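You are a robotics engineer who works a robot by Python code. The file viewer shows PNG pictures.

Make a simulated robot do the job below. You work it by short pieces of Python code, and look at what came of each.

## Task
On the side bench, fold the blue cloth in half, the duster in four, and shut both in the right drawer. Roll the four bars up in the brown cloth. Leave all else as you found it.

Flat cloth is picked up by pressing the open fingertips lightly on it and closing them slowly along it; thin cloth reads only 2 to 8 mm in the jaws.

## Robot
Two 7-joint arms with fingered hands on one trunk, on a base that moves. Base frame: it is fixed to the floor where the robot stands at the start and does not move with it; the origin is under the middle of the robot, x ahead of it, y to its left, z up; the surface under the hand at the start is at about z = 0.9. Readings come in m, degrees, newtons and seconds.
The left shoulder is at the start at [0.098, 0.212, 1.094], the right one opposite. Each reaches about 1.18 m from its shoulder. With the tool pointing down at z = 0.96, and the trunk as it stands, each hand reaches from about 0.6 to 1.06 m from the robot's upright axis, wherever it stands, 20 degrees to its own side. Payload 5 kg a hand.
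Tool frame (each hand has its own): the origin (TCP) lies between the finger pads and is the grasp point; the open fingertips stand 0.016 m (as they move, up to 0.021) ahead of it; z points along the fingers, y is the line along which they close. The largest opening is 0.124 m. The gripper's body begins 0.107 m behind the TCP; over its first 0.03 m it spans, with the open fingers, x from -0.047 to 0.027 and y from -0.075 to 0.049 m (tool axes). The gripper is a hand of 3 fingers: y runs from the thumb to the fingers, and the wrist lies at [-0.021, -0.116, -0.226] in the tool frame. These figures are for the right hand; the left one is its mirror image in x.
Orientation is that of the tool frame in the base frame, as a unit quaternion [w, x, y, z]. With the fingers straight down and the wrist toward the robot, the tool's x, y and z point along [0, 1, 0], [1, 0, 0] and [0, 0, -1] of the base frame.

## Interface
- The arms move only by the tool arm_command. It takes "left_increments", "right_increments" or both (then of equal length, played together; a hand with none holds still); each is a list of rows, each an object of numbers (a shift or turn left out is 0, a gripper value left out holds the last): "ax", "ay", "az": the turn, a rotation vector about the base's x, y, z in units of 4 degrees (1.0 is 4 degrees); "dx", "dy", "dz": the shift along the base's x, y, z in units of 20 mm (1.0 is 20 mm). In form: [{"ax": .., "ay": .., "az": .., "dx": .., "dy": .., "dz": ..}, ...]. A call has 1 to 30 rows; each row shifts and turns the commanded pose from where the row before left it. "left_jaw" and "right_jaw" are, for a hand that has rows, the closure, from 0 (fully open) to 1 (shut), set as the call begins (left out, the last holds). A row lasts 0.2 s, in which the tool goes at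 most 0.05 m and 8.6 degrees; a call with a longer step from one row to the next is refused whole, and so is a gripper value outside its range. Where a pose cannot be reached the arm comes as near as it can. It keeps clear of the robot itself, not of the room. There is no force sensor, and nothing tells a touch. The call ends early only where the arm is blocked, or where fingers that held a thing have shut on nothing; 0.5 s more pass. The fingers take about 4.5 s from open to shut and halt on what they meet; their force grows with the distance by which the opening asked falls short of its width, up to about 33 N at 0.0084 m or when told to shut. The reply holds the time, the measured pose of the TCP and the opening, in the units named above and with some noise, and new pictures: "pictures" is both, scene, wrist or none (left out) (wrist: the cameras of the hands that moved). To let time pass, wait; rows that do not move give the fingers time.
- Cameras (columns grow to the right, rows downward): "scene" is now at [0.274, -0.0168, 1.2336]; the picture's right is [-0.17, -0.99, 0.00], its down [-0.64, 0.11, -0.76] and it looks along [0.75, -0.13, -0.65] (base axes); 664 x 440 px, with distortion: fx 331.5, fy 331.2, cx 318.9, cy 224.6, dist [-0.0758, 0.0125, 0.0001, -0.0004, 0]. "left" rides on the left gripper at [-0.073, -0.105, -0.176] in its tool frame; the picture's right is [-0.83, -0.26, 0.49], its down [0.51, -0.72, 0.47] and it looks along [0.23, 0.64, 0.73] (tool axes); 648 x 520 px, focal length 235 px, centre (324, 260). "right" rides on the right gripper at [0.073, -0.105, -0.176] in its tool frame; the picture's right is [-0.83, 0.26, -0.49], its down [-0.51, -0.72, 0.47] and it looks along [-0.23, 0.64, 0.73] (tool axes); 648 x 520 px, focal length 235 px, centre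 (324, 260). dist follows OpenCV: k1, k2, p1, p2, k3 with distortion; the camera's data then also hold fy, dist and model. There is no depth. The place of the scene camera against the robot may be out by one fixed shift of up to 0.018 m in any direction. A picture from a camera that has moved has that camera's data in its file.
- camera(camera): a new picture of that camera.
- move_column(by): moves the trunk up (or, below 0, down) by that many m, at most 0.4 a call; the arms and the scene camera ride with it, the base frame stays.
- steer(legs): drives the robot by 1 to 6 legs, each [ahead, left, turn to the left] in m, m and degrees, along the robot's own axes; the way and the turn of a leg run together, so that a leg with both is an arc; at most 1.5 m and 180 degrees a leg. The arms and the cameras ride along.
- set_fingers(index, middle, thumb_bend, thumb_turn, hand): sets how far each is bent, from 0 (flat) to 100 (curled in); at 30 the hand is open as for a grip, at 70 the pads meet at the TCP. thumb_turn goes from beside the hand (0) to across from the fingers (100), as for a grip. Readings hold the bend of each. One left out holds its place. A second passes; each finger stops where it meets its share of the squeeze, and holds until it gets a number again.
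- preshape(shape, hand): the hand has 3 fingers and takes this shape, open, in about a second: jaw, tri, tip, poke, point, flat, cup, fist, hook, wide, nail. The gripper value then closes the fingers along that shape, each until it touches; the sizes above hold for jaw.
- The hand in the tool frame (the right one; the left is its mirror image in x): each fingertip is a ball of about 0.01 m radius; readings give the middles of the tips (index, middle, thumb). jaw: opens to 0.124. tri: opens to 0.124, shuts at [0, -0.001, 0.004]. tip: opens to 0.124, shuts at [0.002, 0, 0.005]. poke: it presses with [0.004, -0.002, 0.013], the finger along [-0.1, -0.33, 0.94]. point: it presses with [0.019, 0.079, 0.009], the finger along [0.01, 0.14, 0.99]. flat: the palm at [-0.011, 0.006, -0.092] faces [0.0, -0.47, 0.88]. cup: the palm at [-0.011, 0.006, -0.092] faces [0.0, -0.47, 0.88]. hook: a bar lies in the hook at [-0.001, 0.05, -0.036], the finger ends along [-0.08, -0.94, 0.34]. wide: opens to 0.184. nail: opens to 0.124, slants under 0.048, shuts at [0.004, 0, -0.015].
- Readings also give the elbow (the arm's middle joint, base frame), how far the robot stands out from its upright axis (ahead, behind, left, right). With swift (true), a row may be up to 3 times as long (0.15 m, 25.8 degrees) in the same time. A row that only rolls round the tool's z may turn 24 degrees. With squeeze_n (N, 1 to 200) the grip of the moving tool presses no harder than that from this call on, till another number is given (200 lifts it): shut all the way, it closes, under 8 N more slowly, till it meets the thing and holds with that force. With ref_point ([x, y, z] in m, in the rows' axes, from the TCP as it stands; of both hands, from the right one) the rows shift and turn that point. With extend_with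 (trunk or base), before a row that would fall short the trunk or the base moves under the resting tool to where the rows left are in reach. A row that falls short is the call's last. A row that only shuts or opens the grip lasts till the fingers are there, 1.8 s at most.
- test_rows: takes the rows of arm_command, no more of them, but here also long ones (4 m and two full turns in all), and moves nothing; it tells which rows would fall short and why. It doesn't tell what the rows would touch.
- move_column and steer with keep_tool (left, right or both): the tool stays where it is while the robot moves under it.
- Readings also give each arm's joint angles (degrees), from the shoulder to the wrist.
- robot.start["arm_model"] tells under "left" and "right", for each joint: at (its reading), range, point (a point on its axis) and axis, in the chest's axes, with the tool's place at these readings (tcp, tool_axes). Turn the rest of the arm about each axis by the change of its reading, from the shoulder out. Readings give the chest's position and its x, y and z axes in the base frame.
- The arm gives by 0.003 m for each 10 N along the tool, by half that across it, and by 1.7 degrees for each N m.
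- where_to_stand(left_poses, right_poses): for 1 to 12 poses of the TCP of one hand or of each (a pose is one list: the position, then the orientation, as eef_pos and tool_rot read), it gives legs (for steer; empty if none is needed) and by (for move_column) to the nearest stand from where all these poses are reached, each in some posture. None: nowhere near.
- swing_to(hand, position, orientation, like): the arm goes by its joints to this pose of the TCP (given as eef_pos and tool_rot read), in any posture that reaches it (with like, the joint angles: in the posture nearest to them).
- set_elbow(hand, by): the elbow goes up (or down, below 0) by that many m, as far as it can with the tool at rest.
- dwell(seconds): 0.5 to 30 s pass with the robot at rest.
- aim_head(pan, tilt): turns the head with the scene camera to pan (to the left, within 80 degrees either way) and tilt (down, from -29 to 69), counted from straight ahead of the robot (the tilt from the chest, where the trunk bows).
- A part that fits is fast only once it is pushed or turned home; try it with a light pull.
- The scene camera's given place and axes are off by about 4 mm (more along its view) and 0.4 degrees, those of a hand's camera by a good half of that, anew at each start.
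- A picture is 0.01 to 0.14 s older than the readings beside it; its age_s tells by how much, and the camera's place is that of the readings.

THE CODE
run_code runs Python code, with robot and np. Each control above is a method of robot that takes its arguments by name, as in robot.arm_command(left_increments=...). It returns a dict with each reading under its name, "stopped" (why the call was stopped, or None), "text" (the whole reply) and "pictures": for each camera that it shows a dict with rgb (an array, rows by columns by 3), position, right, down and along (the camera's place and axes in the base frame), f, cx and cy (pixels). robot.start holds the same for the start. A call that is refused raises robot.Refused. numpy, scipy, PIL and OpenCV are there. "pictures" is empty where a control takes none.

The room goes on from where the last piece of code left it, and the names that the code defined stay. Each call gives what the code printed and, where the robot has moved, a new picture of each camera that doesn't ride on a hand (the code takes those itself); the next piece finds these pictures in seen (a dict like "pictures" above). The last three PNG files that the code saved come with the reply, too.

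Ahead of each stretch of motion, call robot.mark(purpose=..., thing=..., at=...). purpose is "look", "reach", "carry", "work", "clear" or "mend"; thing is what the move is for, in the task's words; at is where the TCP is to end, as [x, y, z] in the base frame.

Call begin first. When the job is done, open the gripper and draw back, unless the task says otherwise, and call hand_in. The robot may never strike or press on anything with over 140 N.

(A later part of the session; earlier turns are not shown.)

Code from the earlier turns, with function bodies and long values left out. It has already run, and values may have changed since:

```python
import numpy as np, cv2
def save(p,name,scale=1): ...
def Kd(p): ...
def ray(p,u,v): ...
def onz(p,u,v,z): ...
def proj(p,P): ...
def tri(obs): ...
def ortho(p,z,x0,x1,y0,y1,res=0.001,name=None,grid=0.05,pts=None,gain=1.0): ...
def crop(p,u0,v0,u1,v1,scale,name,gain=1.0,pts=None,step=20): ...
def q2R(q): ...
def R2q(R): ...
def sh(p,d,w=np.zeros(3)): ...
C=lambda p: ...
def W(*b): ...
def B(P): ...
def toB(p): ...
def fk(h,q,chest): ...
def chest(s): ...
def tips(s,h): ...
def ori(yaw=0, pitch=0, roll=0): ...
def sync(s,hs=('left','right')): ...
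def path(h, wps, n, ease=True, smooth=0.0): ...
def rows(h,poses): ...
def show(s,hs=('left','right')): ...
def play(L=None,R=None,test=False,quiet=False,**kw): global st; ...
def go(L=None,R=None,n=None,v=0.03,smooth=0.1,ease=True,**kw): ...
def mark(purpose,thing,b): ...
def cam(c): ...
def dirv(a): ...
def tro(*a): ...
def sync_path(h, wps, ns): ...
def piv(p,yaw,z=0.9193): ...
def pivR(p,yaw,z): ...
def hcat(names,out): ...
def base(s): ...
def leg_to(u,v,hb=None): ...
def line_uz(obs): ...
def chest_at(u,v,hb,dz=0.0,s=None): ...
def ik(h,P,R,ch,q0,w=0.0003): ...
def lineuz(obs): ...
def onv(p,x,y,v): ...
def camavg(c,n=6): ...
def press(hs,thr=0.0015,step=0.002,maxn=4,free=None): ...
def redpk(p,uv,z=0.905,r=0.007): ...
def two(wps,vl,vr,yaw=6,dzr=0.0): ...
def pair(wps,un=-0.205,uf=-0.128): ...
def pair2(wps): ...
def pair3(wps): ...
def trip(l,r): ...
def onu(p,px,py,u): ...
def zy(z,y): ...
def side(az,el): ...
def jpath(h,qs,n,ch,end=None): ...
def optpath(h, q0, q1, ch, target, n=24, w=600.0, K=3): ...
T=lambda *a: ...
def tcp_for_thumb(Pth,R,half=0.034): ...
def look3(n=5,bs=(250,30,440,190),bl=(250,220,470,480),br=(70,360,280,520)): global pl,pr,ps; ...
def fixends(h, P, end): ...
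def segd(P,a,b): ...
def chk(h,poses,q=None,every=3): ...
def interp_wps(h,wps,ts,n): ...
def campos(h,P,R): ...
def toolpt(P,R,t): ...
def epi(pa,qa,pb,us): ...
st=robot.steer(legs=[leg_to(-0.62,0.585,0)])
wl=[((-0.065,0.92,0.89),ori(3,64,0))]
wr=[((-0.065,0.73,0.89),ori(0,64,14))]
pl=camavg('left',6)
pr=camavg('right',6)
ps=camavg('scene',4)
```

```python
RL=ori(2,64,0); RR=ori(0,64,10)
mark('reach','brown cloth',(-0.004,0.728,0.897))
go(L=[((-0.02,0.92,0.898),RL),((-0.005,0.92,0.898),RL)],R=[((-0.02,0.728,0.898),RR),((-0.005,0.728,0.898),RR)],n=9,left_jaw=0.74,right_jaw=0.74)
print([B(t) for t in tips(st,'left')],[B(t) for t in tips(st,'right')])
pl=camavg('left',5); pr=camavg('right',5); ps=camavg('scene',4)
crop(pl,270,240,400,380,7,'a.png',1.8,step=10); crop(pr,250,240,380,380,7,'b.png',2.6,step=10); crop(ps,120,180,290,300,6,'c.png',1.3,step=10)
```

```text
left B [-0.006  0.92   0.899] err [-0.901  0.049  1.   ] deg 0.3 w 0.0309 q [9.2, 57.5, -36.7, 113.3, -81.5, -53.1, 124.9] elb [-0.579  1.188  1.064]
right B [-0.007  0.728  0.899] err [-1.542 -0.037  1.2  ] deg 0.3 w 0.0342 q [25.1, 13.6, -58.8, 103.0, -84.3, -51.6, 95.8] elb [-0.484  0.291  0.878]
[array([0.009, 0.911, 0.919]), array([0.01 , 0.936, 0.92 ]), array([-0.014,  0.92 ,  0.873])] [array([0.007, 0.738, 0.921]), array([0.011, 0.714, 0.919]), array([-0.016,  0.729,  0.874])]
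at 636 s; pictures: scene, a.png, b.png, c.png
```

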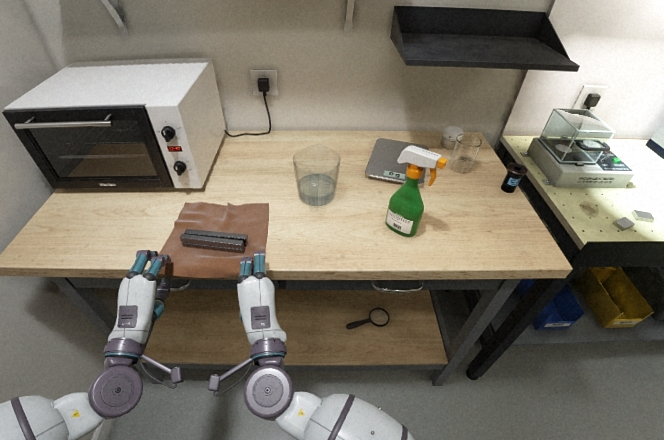

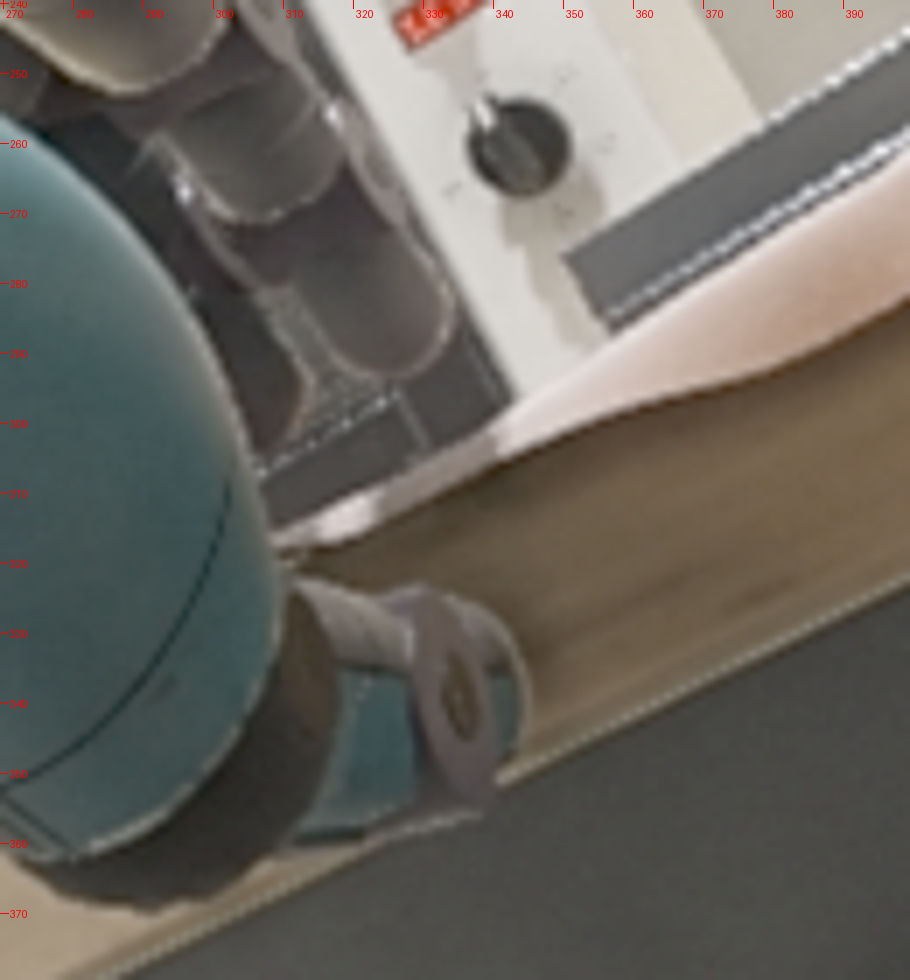

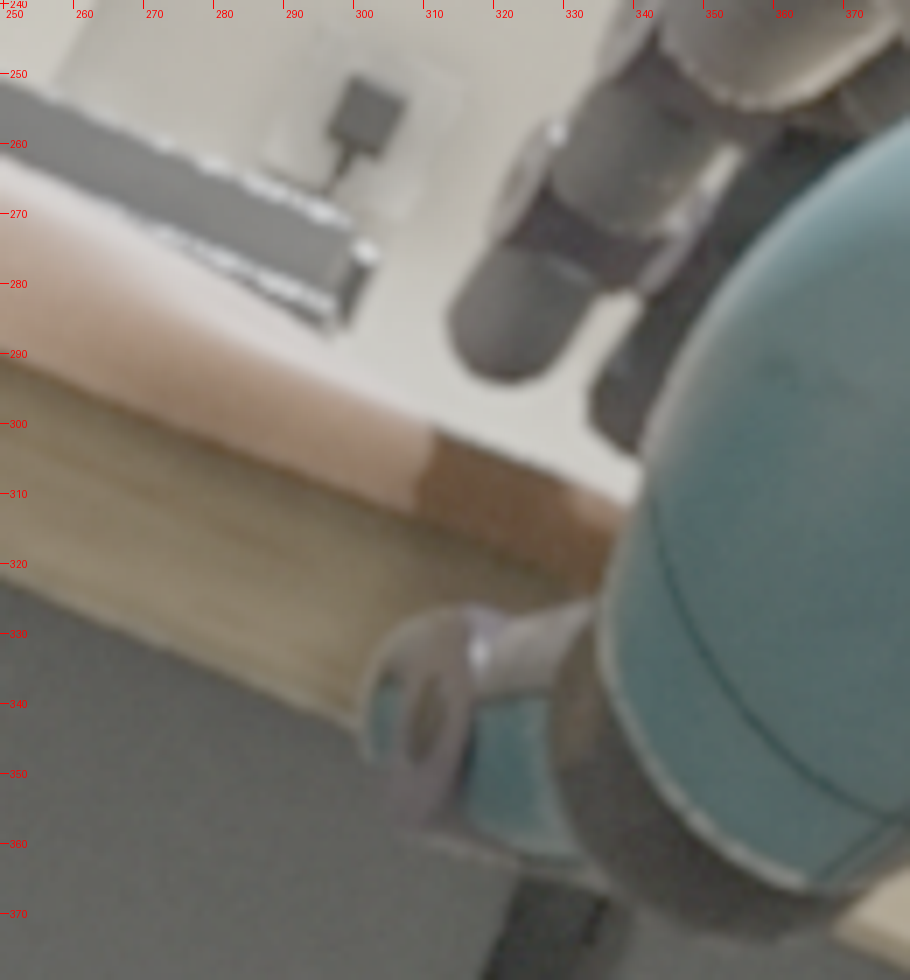

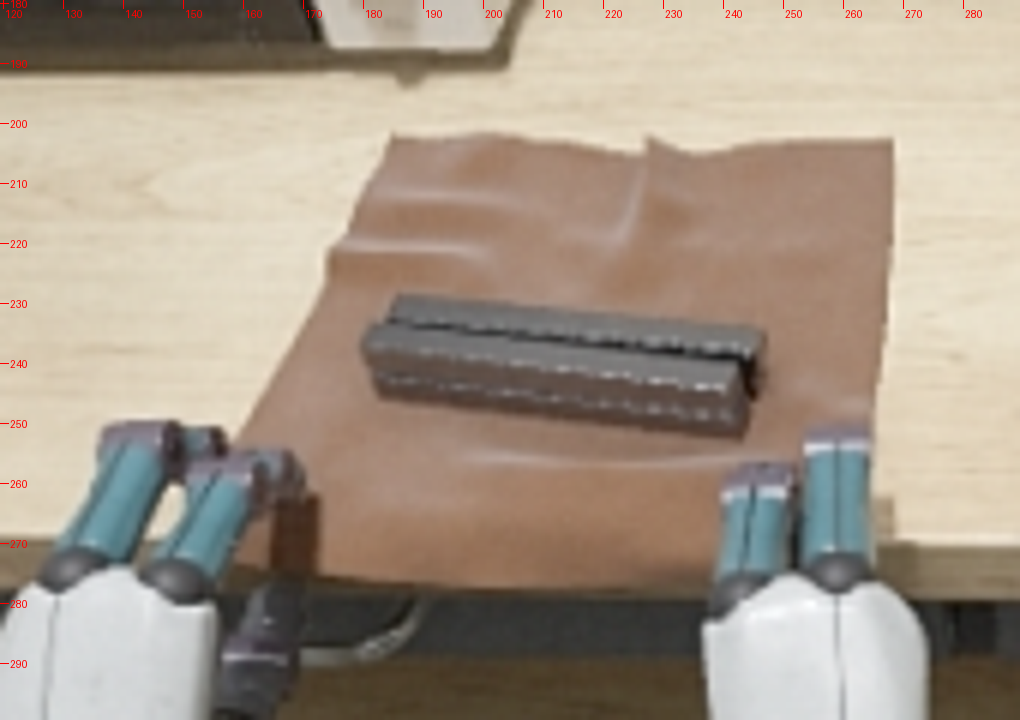

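```python
go(L=[((0.0,0.92,0.889),RL)],R=[((0.001,0.728,0.889),RR)],n=4)
print([B(t) for t in tips(st,'left')],[B(t) for t in tips(st,'right')])
pl=camavg('left',5); pr=camavg('right',5); ps=camavg('scene',4)
crop(pl,270,240,400,380,7,'a.png',1.8,step=10); crop(pr,250,240,380,380,7,'b.png',2.6,step=10)
```

```text
left B [-0.002  0.92   0.889] err [-1.577 -0.337  0.5  ] deg 0.3 w 0.0309 q [9.8, 56.4, -37.2, 111.7, -82.5, -52.7, 125.7] elb [-0.576  1.184  1.056]
right B [-0.001  0.728  0.891] err [-1.887  0.106  2.   ] deg 0.3 w 0.0346 q [25.5, 13.4, -58.8, 101.3, -85.2, -51.5, 97.4] elb [-0.48   0.292  0.879]
[array([0.014, 0.911, 0.91 ]), array([0.014, 0.935, 0.911]), array([-0.009,  0.92 ,  0.864])] [array([0.013, 0.738, 0.913]), array([0.018, 0.714, 0.912]), array([-0.01 ,  0.729,  0.866])]
at 637 s; pictures: scene, a.png, b.png
```

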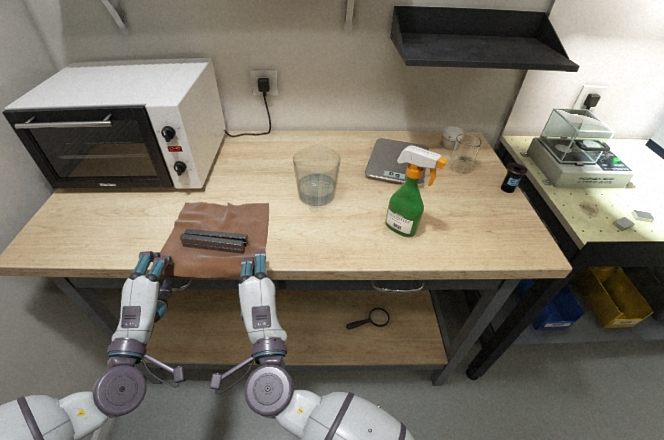

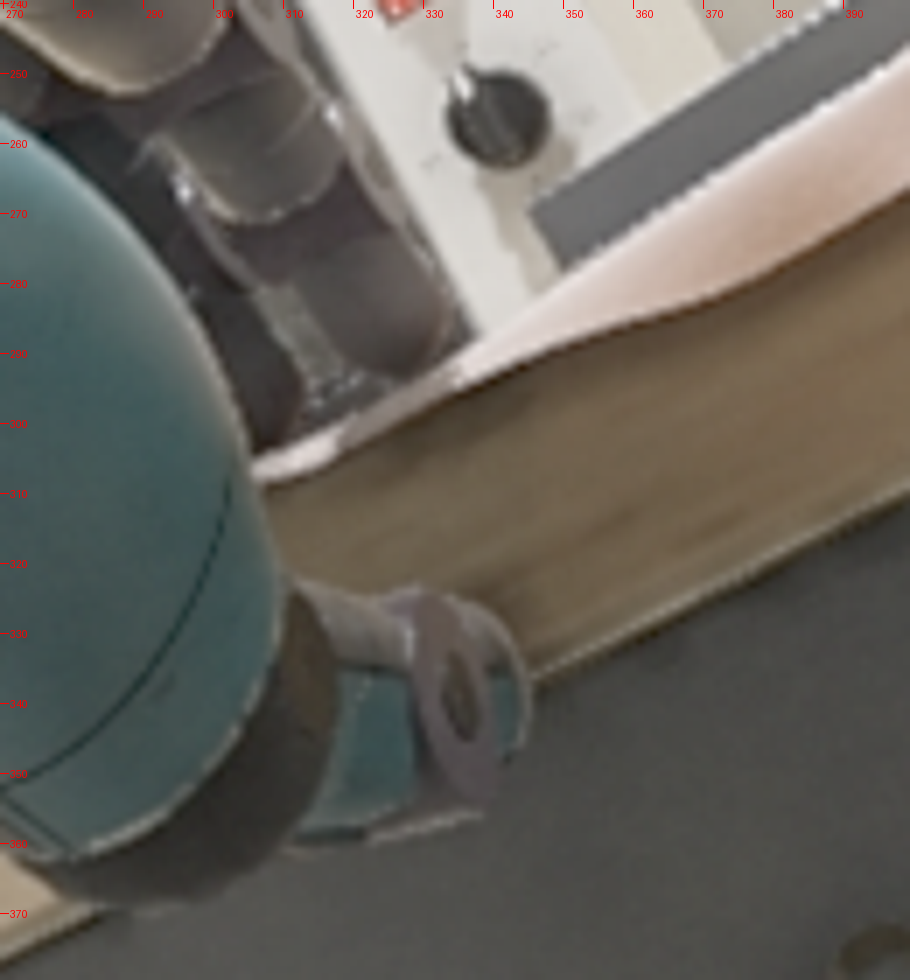

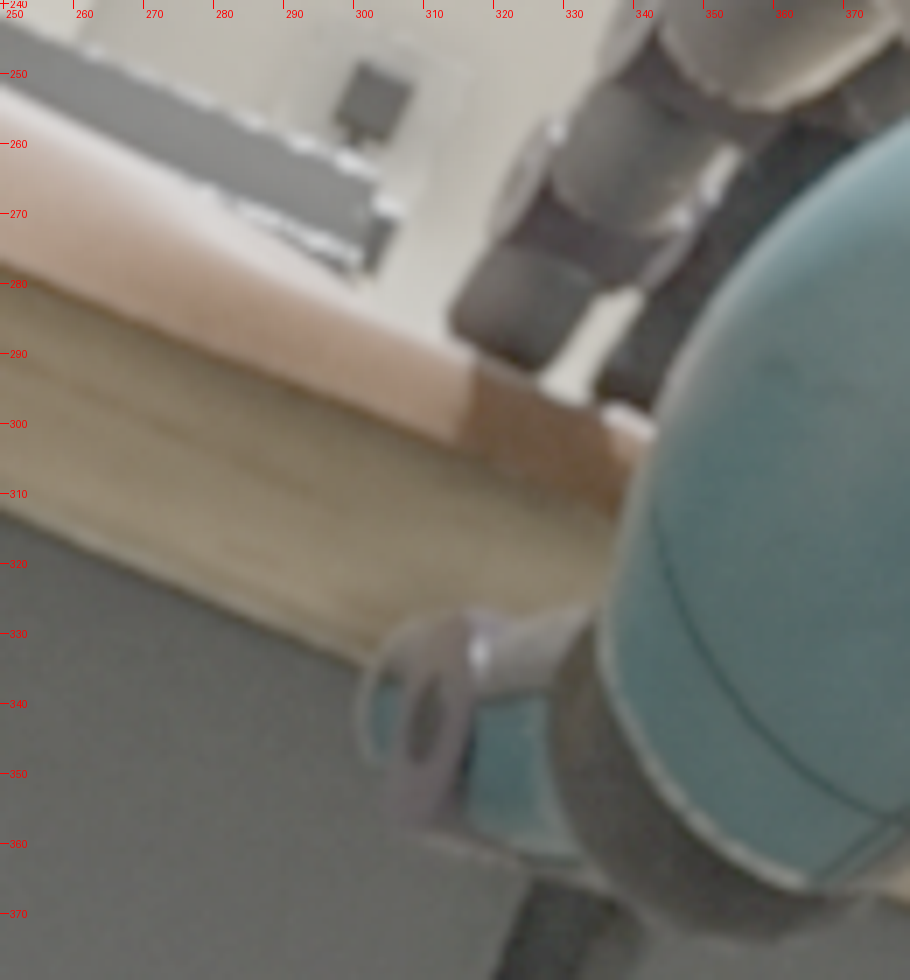

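```python
mark('work','brown cloth',(-0.01,0.728,0.9025))
go(L=[((-0.001,0.92,0.8845),RL)],R=[((0.0,0.728,0.887),RR)],n=2)
PLa=interp_wps('left',[((-0.0095,0.92,0.9015),RL)],[0,1],7); PRa=interp_wps('right',[((-0.009,0.728,0.9025),RR)],[0,1],7)
play(L=PLa+[PLa[-1]]*3,R=PRa+[PRa[-1]]*3,left_jaw=1.0,right_jaw=1.0,squeeze_n=200)
print([B(t) for t in tips(st,'left')],[B(t) for t in tips(st,'right')])
pl=camavg('left',5); pr=camavg('right',5); ps=camavg('scene',4)
crop(pl,270,240,400,380,7,'a.png',1.8,step=10); crop(pr,250,240,380,380,7,'b.png',2.6,step=10); crop(ps,120,180,290,300,6,'c.png',1.3,step=10)
```

```text
left B [-0.002  0.92   0.885] err [-1.382 -0.371  1.   ] deg 0.5 w 0.0309 q [9.8, 56.1, -37.3, 111.2, -83.1, -52.7, 126.1] elb [-0.577  1.181  1.054]
right B [-0.002  0.728  0.89 ] err [-1.906  0.137  3.3  ] deg 0.3 w 0.0344 q [25.4, 13.4, -58.9, 101.3, -85.4, -51.6, 97.7] elb [-0.481  0.292  0.879]
left B [-0.01   0.92   0.903] err [-0.905 -0.306  1.5  ] deg 0.4 w 0.0 q [8.4, 57.8, -36.2, 114.2, -81.3, -53.3, 124.5] elb [-0.581  1.19   1.066]
right B [-0.011  0.727  0.904] err [-2.111 -0.605  1.6  ] deg 0.3 w 0.0066 q [24.6, 13.6, -58.6, 104.0, -84.1, -51.6, 94.9] elb [-0.488  0.29   0.877]
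[array([-0.001,  0.91 ,  0.906]), array([-0.004,  0.936,  0.906]), array([-0.011,  0.919,  0.895])] [array([-0.002,  0.737,  0.917]), array([0.   , 0.712, 0.919]), array([-0.008,  0.725,  0.908])]
at 640 s; pictures: scene, a.png, b.png, c.png
```

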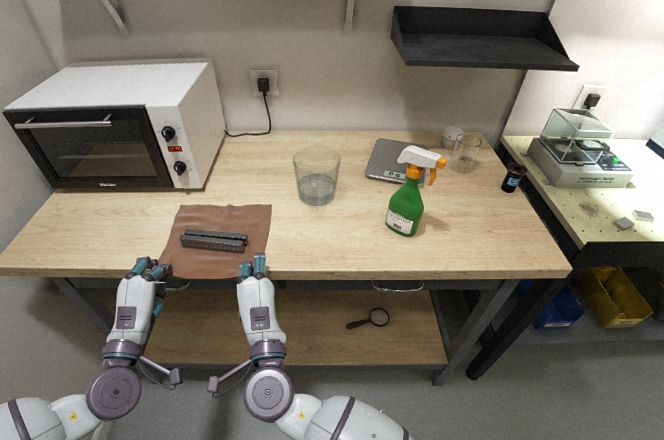

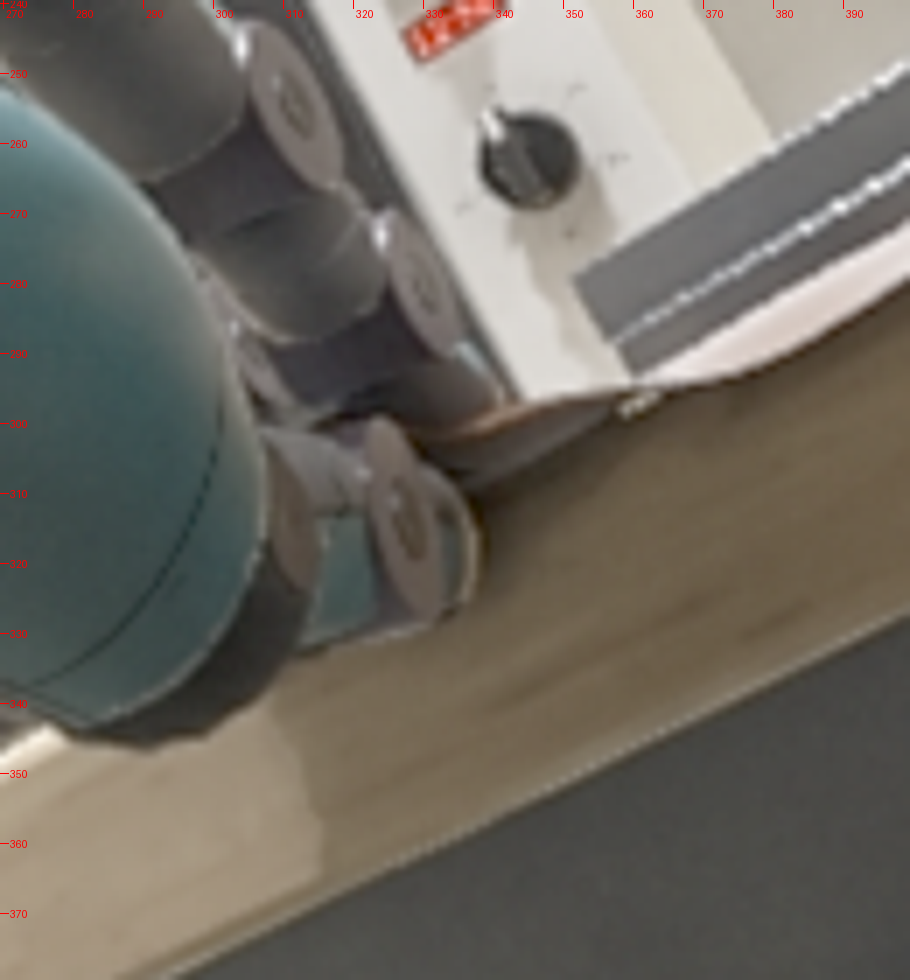

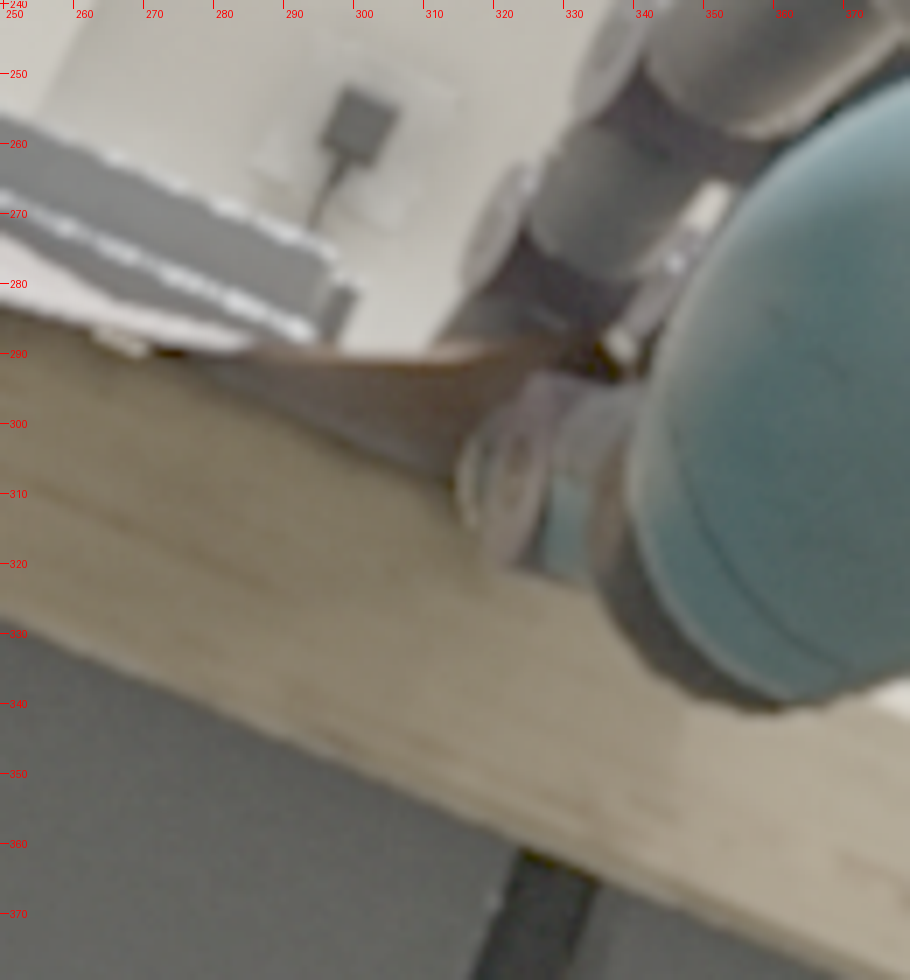

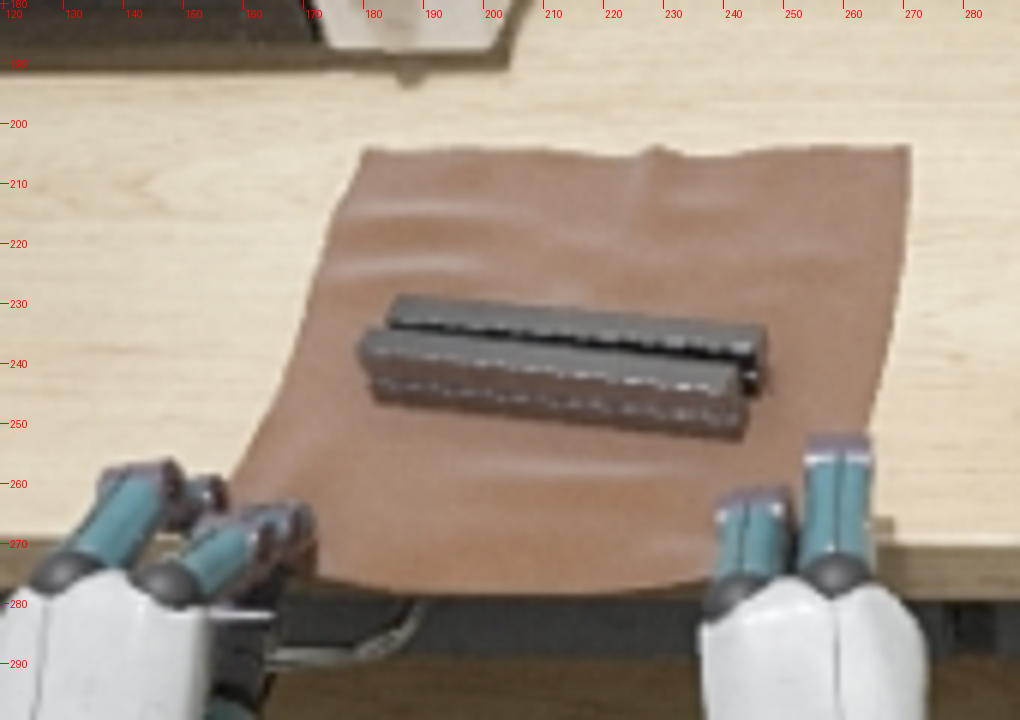

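```python
wl=[((0.006,0.919,0.932),ori(1,52,0)),((0.038,0.917,0.960),ori(-1,30,-3)),((0.072,0.915,0.965),ori(-3,6,-6)),((0.100,0.913,0.952),ori(-5,-14,-8)),((0.110,0.912,0.943),ori(-6,-24,-8))]
wr=[((0.002,0.727,0.922),ori(0,52,10)),((0.020,0.725,0.940),ori(-1,30,10)),((0.040,0.723,0.946),ori(-2,6,10)),((0.054,0.722,0.944),ori(-3,-14,10)),((0.059,0.721,0.943),ori(-4,-24,10))]
ts=[0,5,11,17,22,25]
PLa=interp_wps('left',wl,ts,25); PRa=interp_wps('right',wr,ts,25)
chk('left',PLa,every=5); chk('right',PRa,every=5)
print([round(float(np.linalg.norm(campos('left',B(a[0]),a[1])-campos('right',B(b[0]),b[1]))),3) for a,b in zip(PLa,PRa)])
play(L=PLa,R=PRa,test=True)
```

```text
l [0.006 0.919 0.932] [ 13.  64. -36. 122. -55. -48. 109.] 0.0 elb [-0.558  1.218  1.113] wr [-0.243  0.936  0.98 ] bottle 0.563
l [0.033 0.917 0.955] [ 30.  71. -42. 124. -13. -43.  87.] 0.0 elb [-0.508  1.241  1.176] wr [-0.188  0.951  1.078] bottle 0.555
l [0.061 0.916 0.963] [ 50.  70. -50. 118.  31. -47.  58.] 0.0 elb [-0.45   1.236  1.196] wr [-0.104  0.963  1.152] bottle 0.548
l [0.089 0.914 0.957] [ 62.  61. -53. 104.  59. -63.  37.] 0.0 elb [-0.377  1.202  1.183] wr [0.    0.969 1.189] bottle 0.544
l [0.11  0.912 0.943] [ 71.  52. -56.  87.  70. -79.  27.] 0.0 elb [-0.303  1.151  1.174] wr [0.099 0.966 1.191] bottle 0.541
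r [0.002 0.727 0.922] [ 26.  12. -55. 110. -61. -53.  76.] 0.0 elb [-0.473  0.299  0.879] wr [-0.241  0.667  0.965] bottle 0.381
r [0.017 0.725 0.937] [ 32.   9. -52. 114. -33. -67.  58.] 0.0 elb [-0.424  0.322  0.89 ] wr [-0.201  0.668  1.055] bottle 0.372
r [0.033 0.724 0.944] [ 39.   4. -45. 112. -12. -84.  49.] 0.0 elb [-0.37   0.363  0.91 ] wr [-0.134  0.668  1.128] bottle 0.360
r [0.048 0.722 0.945] [ 45.  -2. -37. 103.   3. -98.  45.] 0.0 elb [-0.32   0.408  0.94 ] wr [-0.047  0.666  1.174] bottle 0.322
r [0.059 0.721 0.943] [  51.   -7.  -30.   90.   12. -108.   44.] 0.0 elb [-0.281  0.444  0.973] wr [0.038 0.662 1.19 ] bottle 0.275
[0.072, 0.073, 0.074, 0.075, 0.075, 0.078, 0.08, 0.082, 0.085, 0.087, 0.09, 0.092, 0.095, 0.097, 0.099, 0.101, 0.104, 0.105, 0.107, 0.108, 0.11, 0.112, 0.111, 0.111, 0.111]
every row is in reach
left fingertips at the last pose, as now bent (base frame): [[0.705, 0.431, 0.937], [0.71, 0.457, 0.935], [0.696, 0.444, 0.944]]
right fingertips at the last pose, as now bent (base frame): [[0.636, 0.269, 0.936], [0.63, 0.245, 0.933], [0.623, 0.26, 0.943]]
at 640 s; pictures: scene
```

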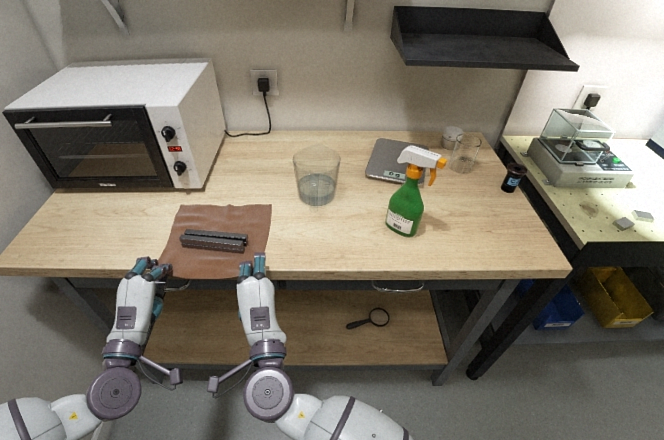

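```python
mark('work','brown cloth',wr[-1][0])
play(L=PLa[:17],R=PRa[:17])
pl=camavg('left',4); pr=camavg('right',4); ps=camavg('scene',4)
crop(pl,270,220,570,440,3.3,'a.png',1.5,step=20); crop(pr,80,220,380,440,3.3,'b.png',2.2,step=20); crop(ps,120,180,290,300,6,'c.png',1.3,step=10)
```

```text
left B [0.07  0.915 0.966] err [-2.43  -0.468  1.   ] deg 0.5 w 0.0 q [54.8, 67.3, -50.5, 113.7, 44.5, -52.4, 48.3] elb [-0.426  1.226  1.192]
right B [0.038 0.723 0.948] err [-2.309  0.056  1.7  ] deg 0.2 w 0.0048 q [46.9, 7.3, -48.3, 109.1, 0.1, -90.5, 55.5] elb [-0.311  0.338  0.945]
at 645 s; pictures: scene, a.png, b.png, c.png
```

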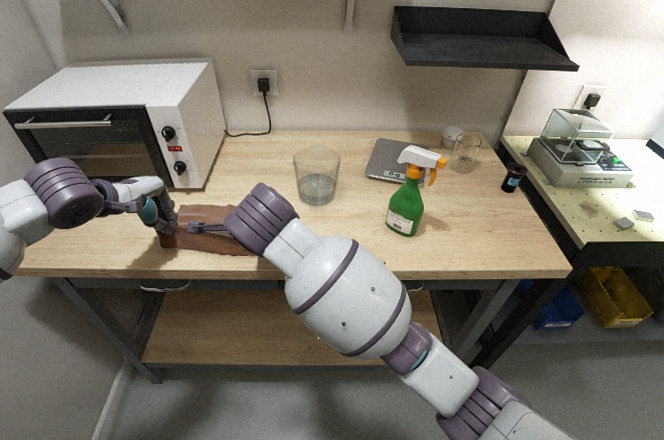

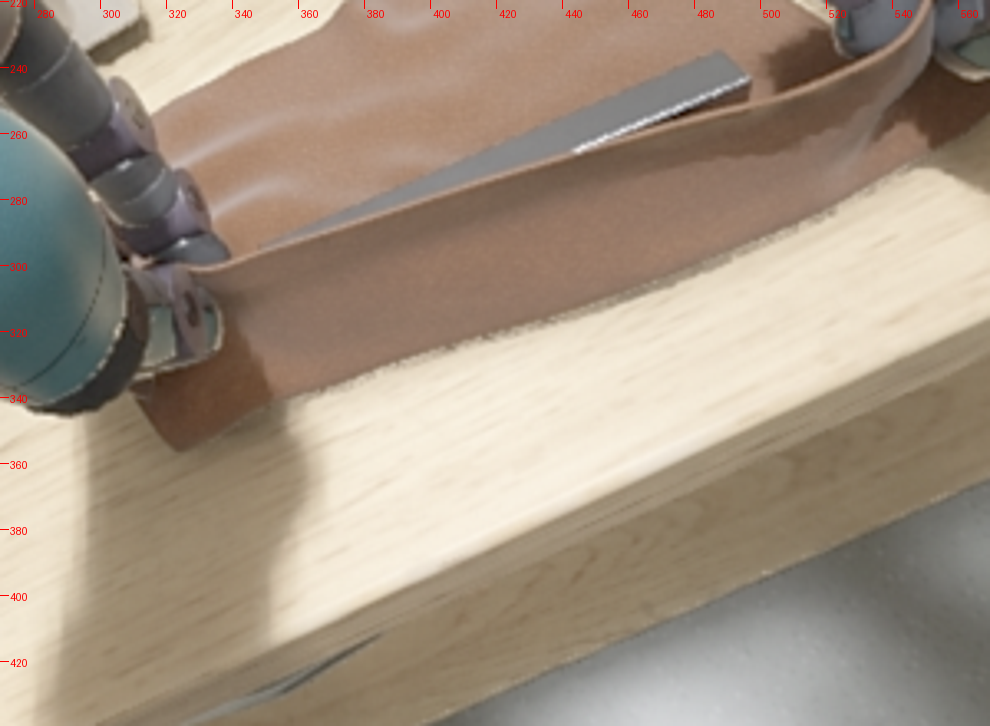

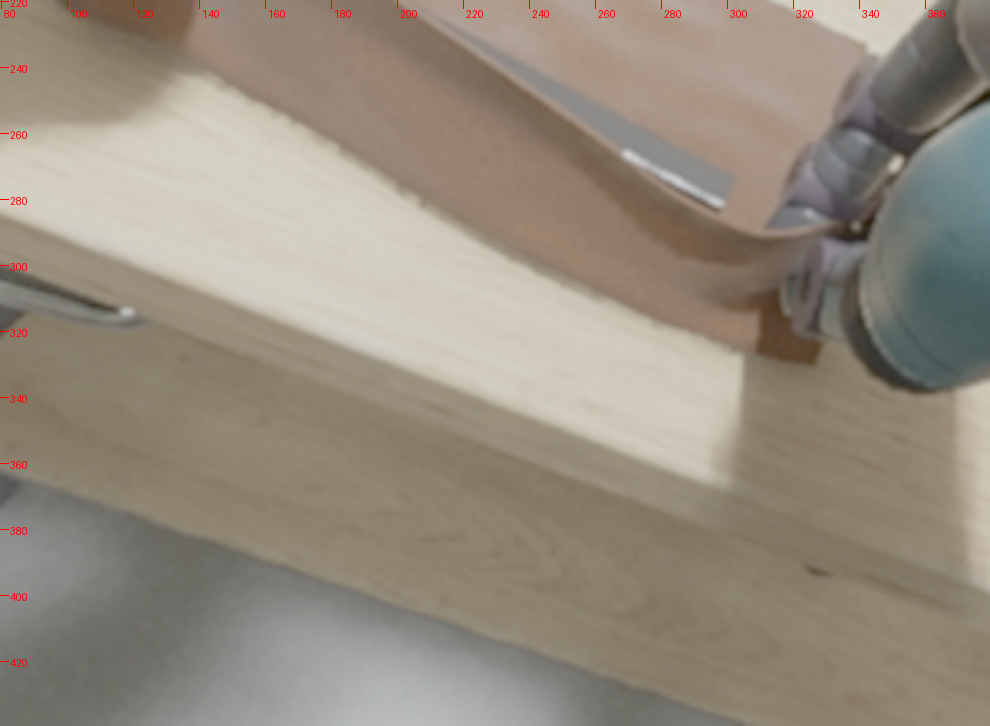

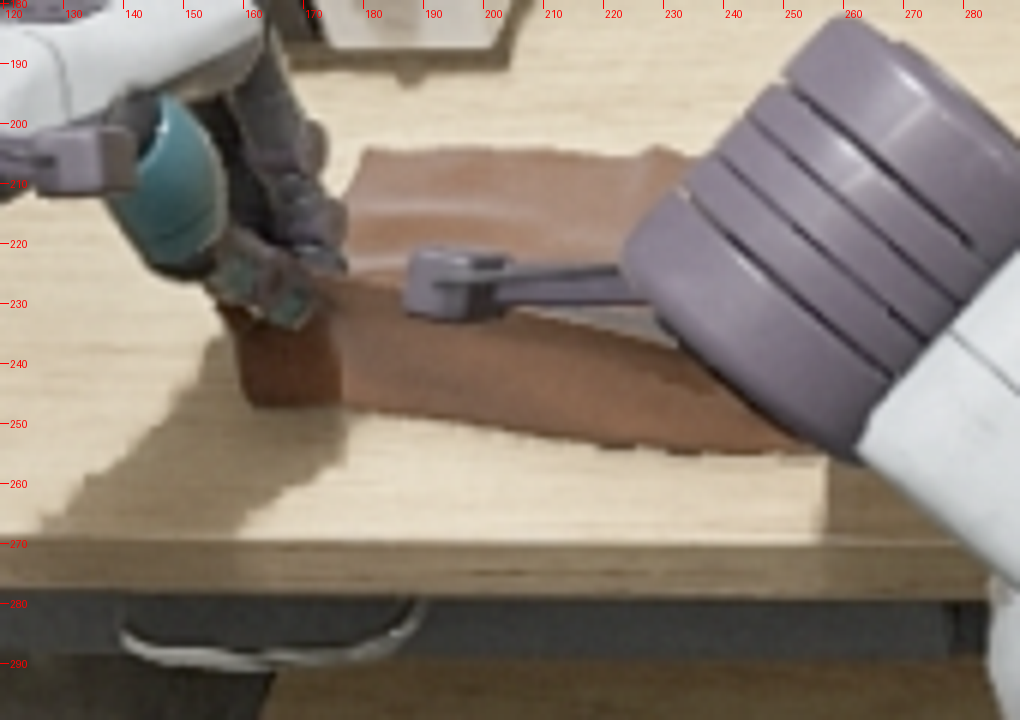

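```python
show(st)
pS=cam('scene'); pL=cam('left'); pR=cam('right')
save(pL,'a.png',1.5); save(pR,'b.png',1.5); save(pS,'c.png',1.5)
for i in range(15,25):
    print(i,np.round(PLa[i][0],4),np.round(PRa[i][0],4))
```

```text
left B [0.07  0.915 0.966] err [-2.43  -0.468  1.   ] deg 0.5 w 0.0 q [54.8, 67.3, -50.5, 113.7, 44.5, -52.4, 48.3] elb [-0.426  1.226  1.192]
right B [0.038 0.723 0.948] err [-2.309  0.056  1.7  ] deg 0.2 w 0.0048 q [46.9, 7.3, -48.3, 109.1, 0.1, -90.5, 55.5] elb [-0.311  0.338  0.945]
15 [0.662 0.454 0.964] [0.601 0.269 0.945]
16 [0.667 0.452 0.965] [0.604 0.268 0.946]
17 [0.673 0.451 0.962] [0.607 0.268 0.946]
18 [0.678 0.45  0.96 ] [0.609 0.267 0.945]
19 [0.684 0.448 0.957] [0.612 0.266 0.945]
20 [0.689 0.447 0.955] [0.615 0.266 0.944]
21 [0.695 0.446 0.952] [0.617 0.265 0.944]
22 [0.698 0.445 0.949] [0.619 0.264 0.944]
23 [0.701 0.444 0.946] [0.621 0.264 0.943]
24 [0.704 0.443 0.943] [0.622 0.263 0.943]
at 645 s; pictures: a.png, b.png, c.png
```

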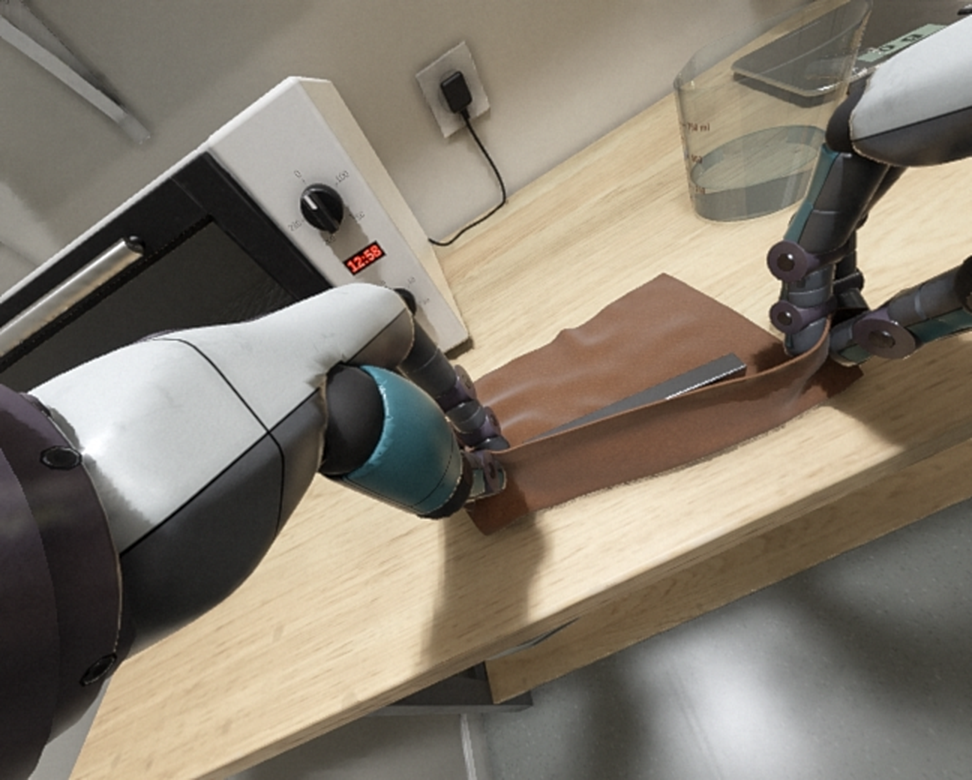

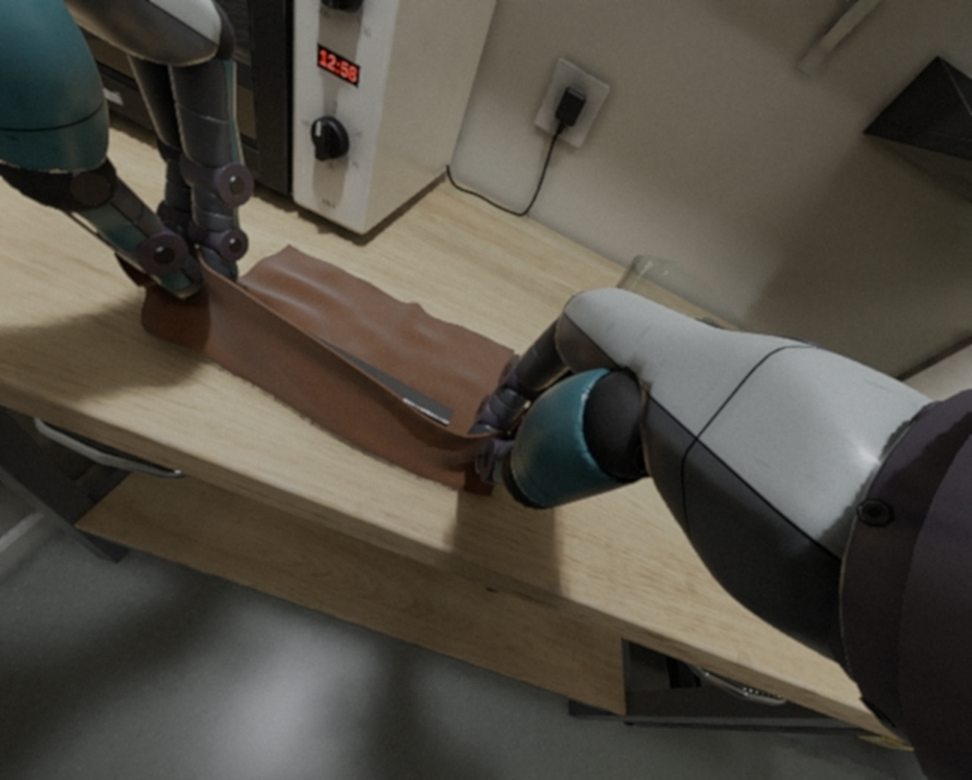

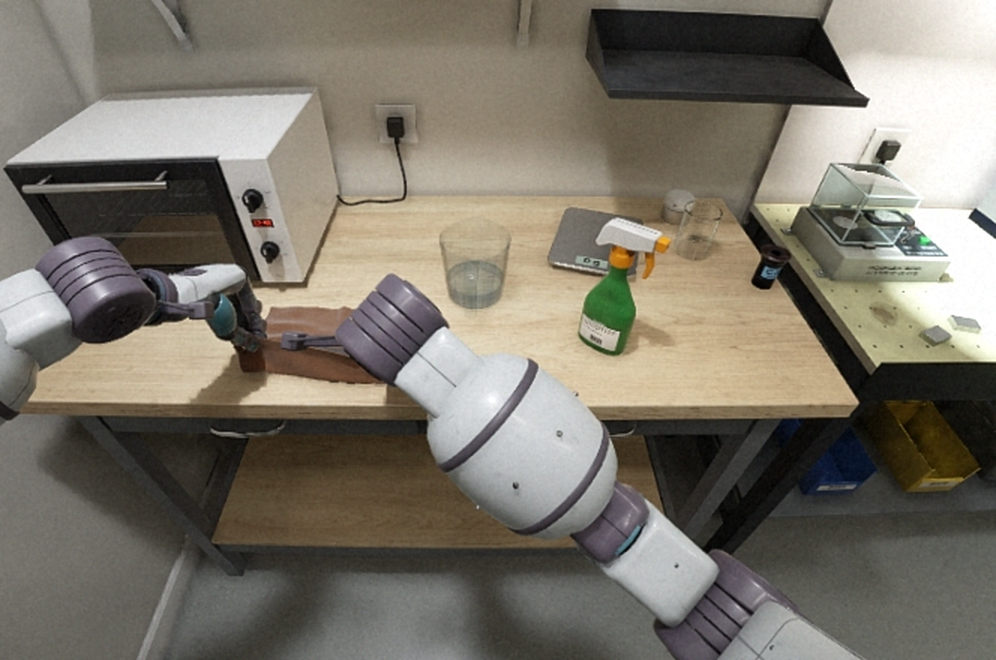

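```python
mark('work','brown cloth',B(PLa[-1][0]))
play(L=PLa[17:],R=PRa[17:])
pS=cam('scene'); pL=camavg('left',3); pR=camavg('right',3)
crop(pL,230,150,640,400,2.5,'a.png',1.2); crop(pR,40,120,420,380,2.5,'b.png',1.5); save(pS,'c.png',1.5)
print(B(tips(st,'left')[0]),B(tips(st,'left')[1]),B(tips(st,'left')[2]))
print(B(tips(st,'right')[0]),B(tips(st,'right')[1]),B(tips(st,'right')[2]))
```

```text
left B [0.108 0.912 0.944] err [-1.857 -0.085  1.4  ] deg 0.2 w 0.0 q [70.3, 51.6, -55.8, 87.8, 69.5, -79.5, 27.2] elb [-0.304  1.152  1.173]
right B [0.056 0.721 0.944] err [-2.562 -0.256  0.9  ] deg 0.1 w 0.0039 q [61.6, 7.1, -48.3, 90.8, 33.9, -101.3, 61.8] elb [-0.22   0.339  1.027]
[0.112 0.902 0.937] [0.112 0.927 0.936] [0.101 0.912 0.945]
[0.071 0.73  0.935] [0.07  0.705 0.931] [0.062 0.719 0.941]
at 647 s; pictures: scene, a.png, b.png, c.png
```

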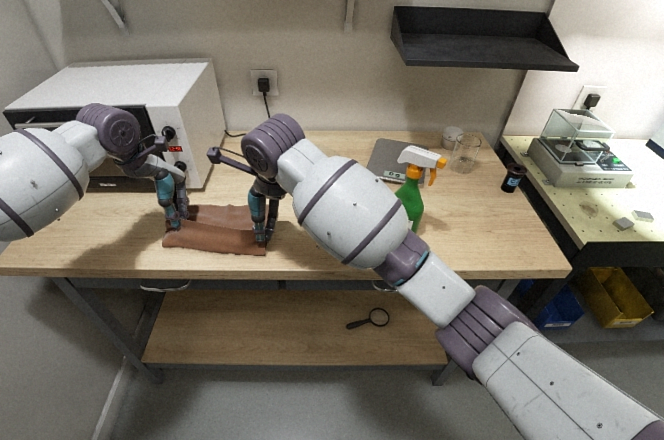

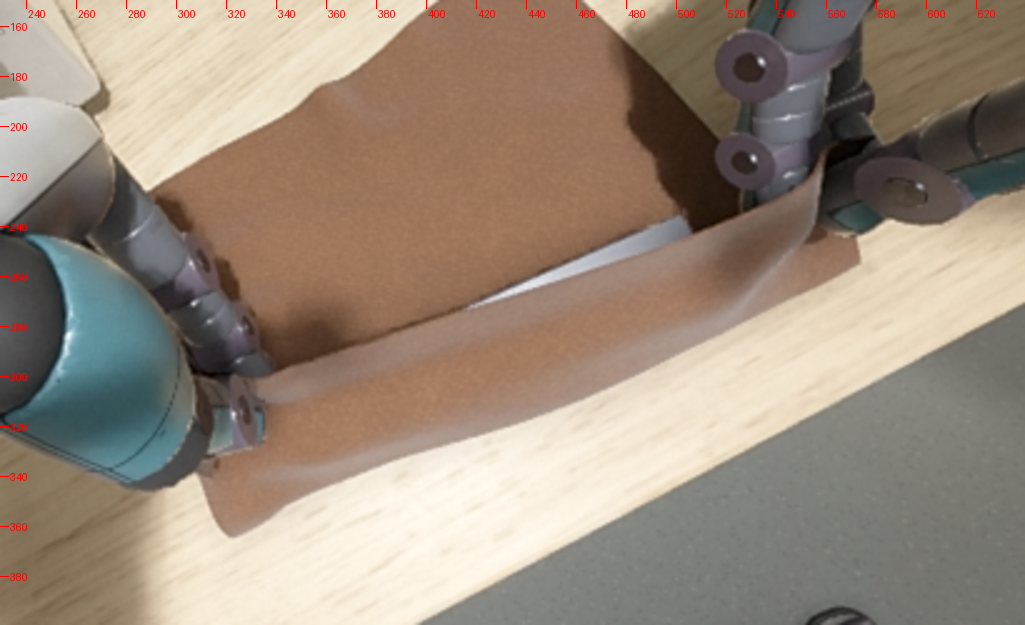

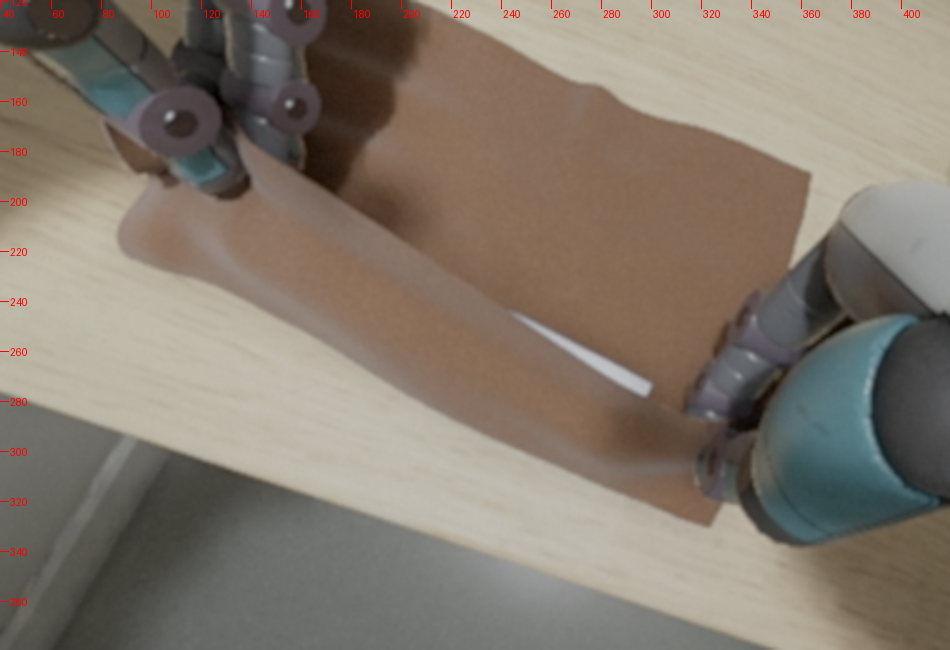

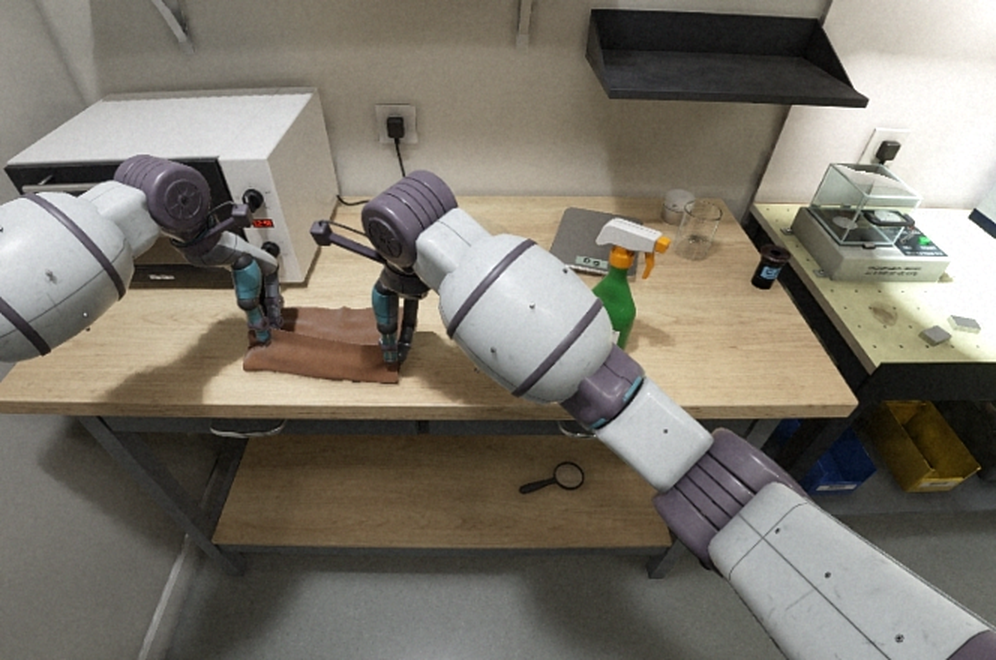

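```python
show(st)
pS=camavg('scene',4); pL=camavg('left',4); pR=camavg('right',4)
ortho(pL,0.93,-0.02,0.24,0.66,1.0,0.0004,'a.png',grid=0.02,gain=1.2)
ortho(pR,0.93,-0.02,0.24,0.66,1.0,0.0004,'b.png',grid=0.02,gain=1.5)
crop(pS,150,180,290,270,7,'c.png',1.2)
print(pL['position'],pR['position'])
```

```text
left B [0.108 0.912 0.944] err [-1.857 -0.085  1.4  ] deg 0.2 w 0.0 q [70.3, 51.6, -55.8, 87.8, 69.5, -79.5, 27.2] elb [-0.304  1.152  1.173]
right B [0.056 0.721 0.944] err [-2.562 -0.256  0.9  ] deg 0.1 w 0.0039 q [61.6, 7.1, -48.3, 90.8, 33.9, -101.3, 61.8] elb [-0.22   0.339  1.027]
[0.081 0.867 1.156] [0.04  0.764 1.157]
<lambda> (*a)
at 647 s; pictures: a.png, b.png, c.png
```

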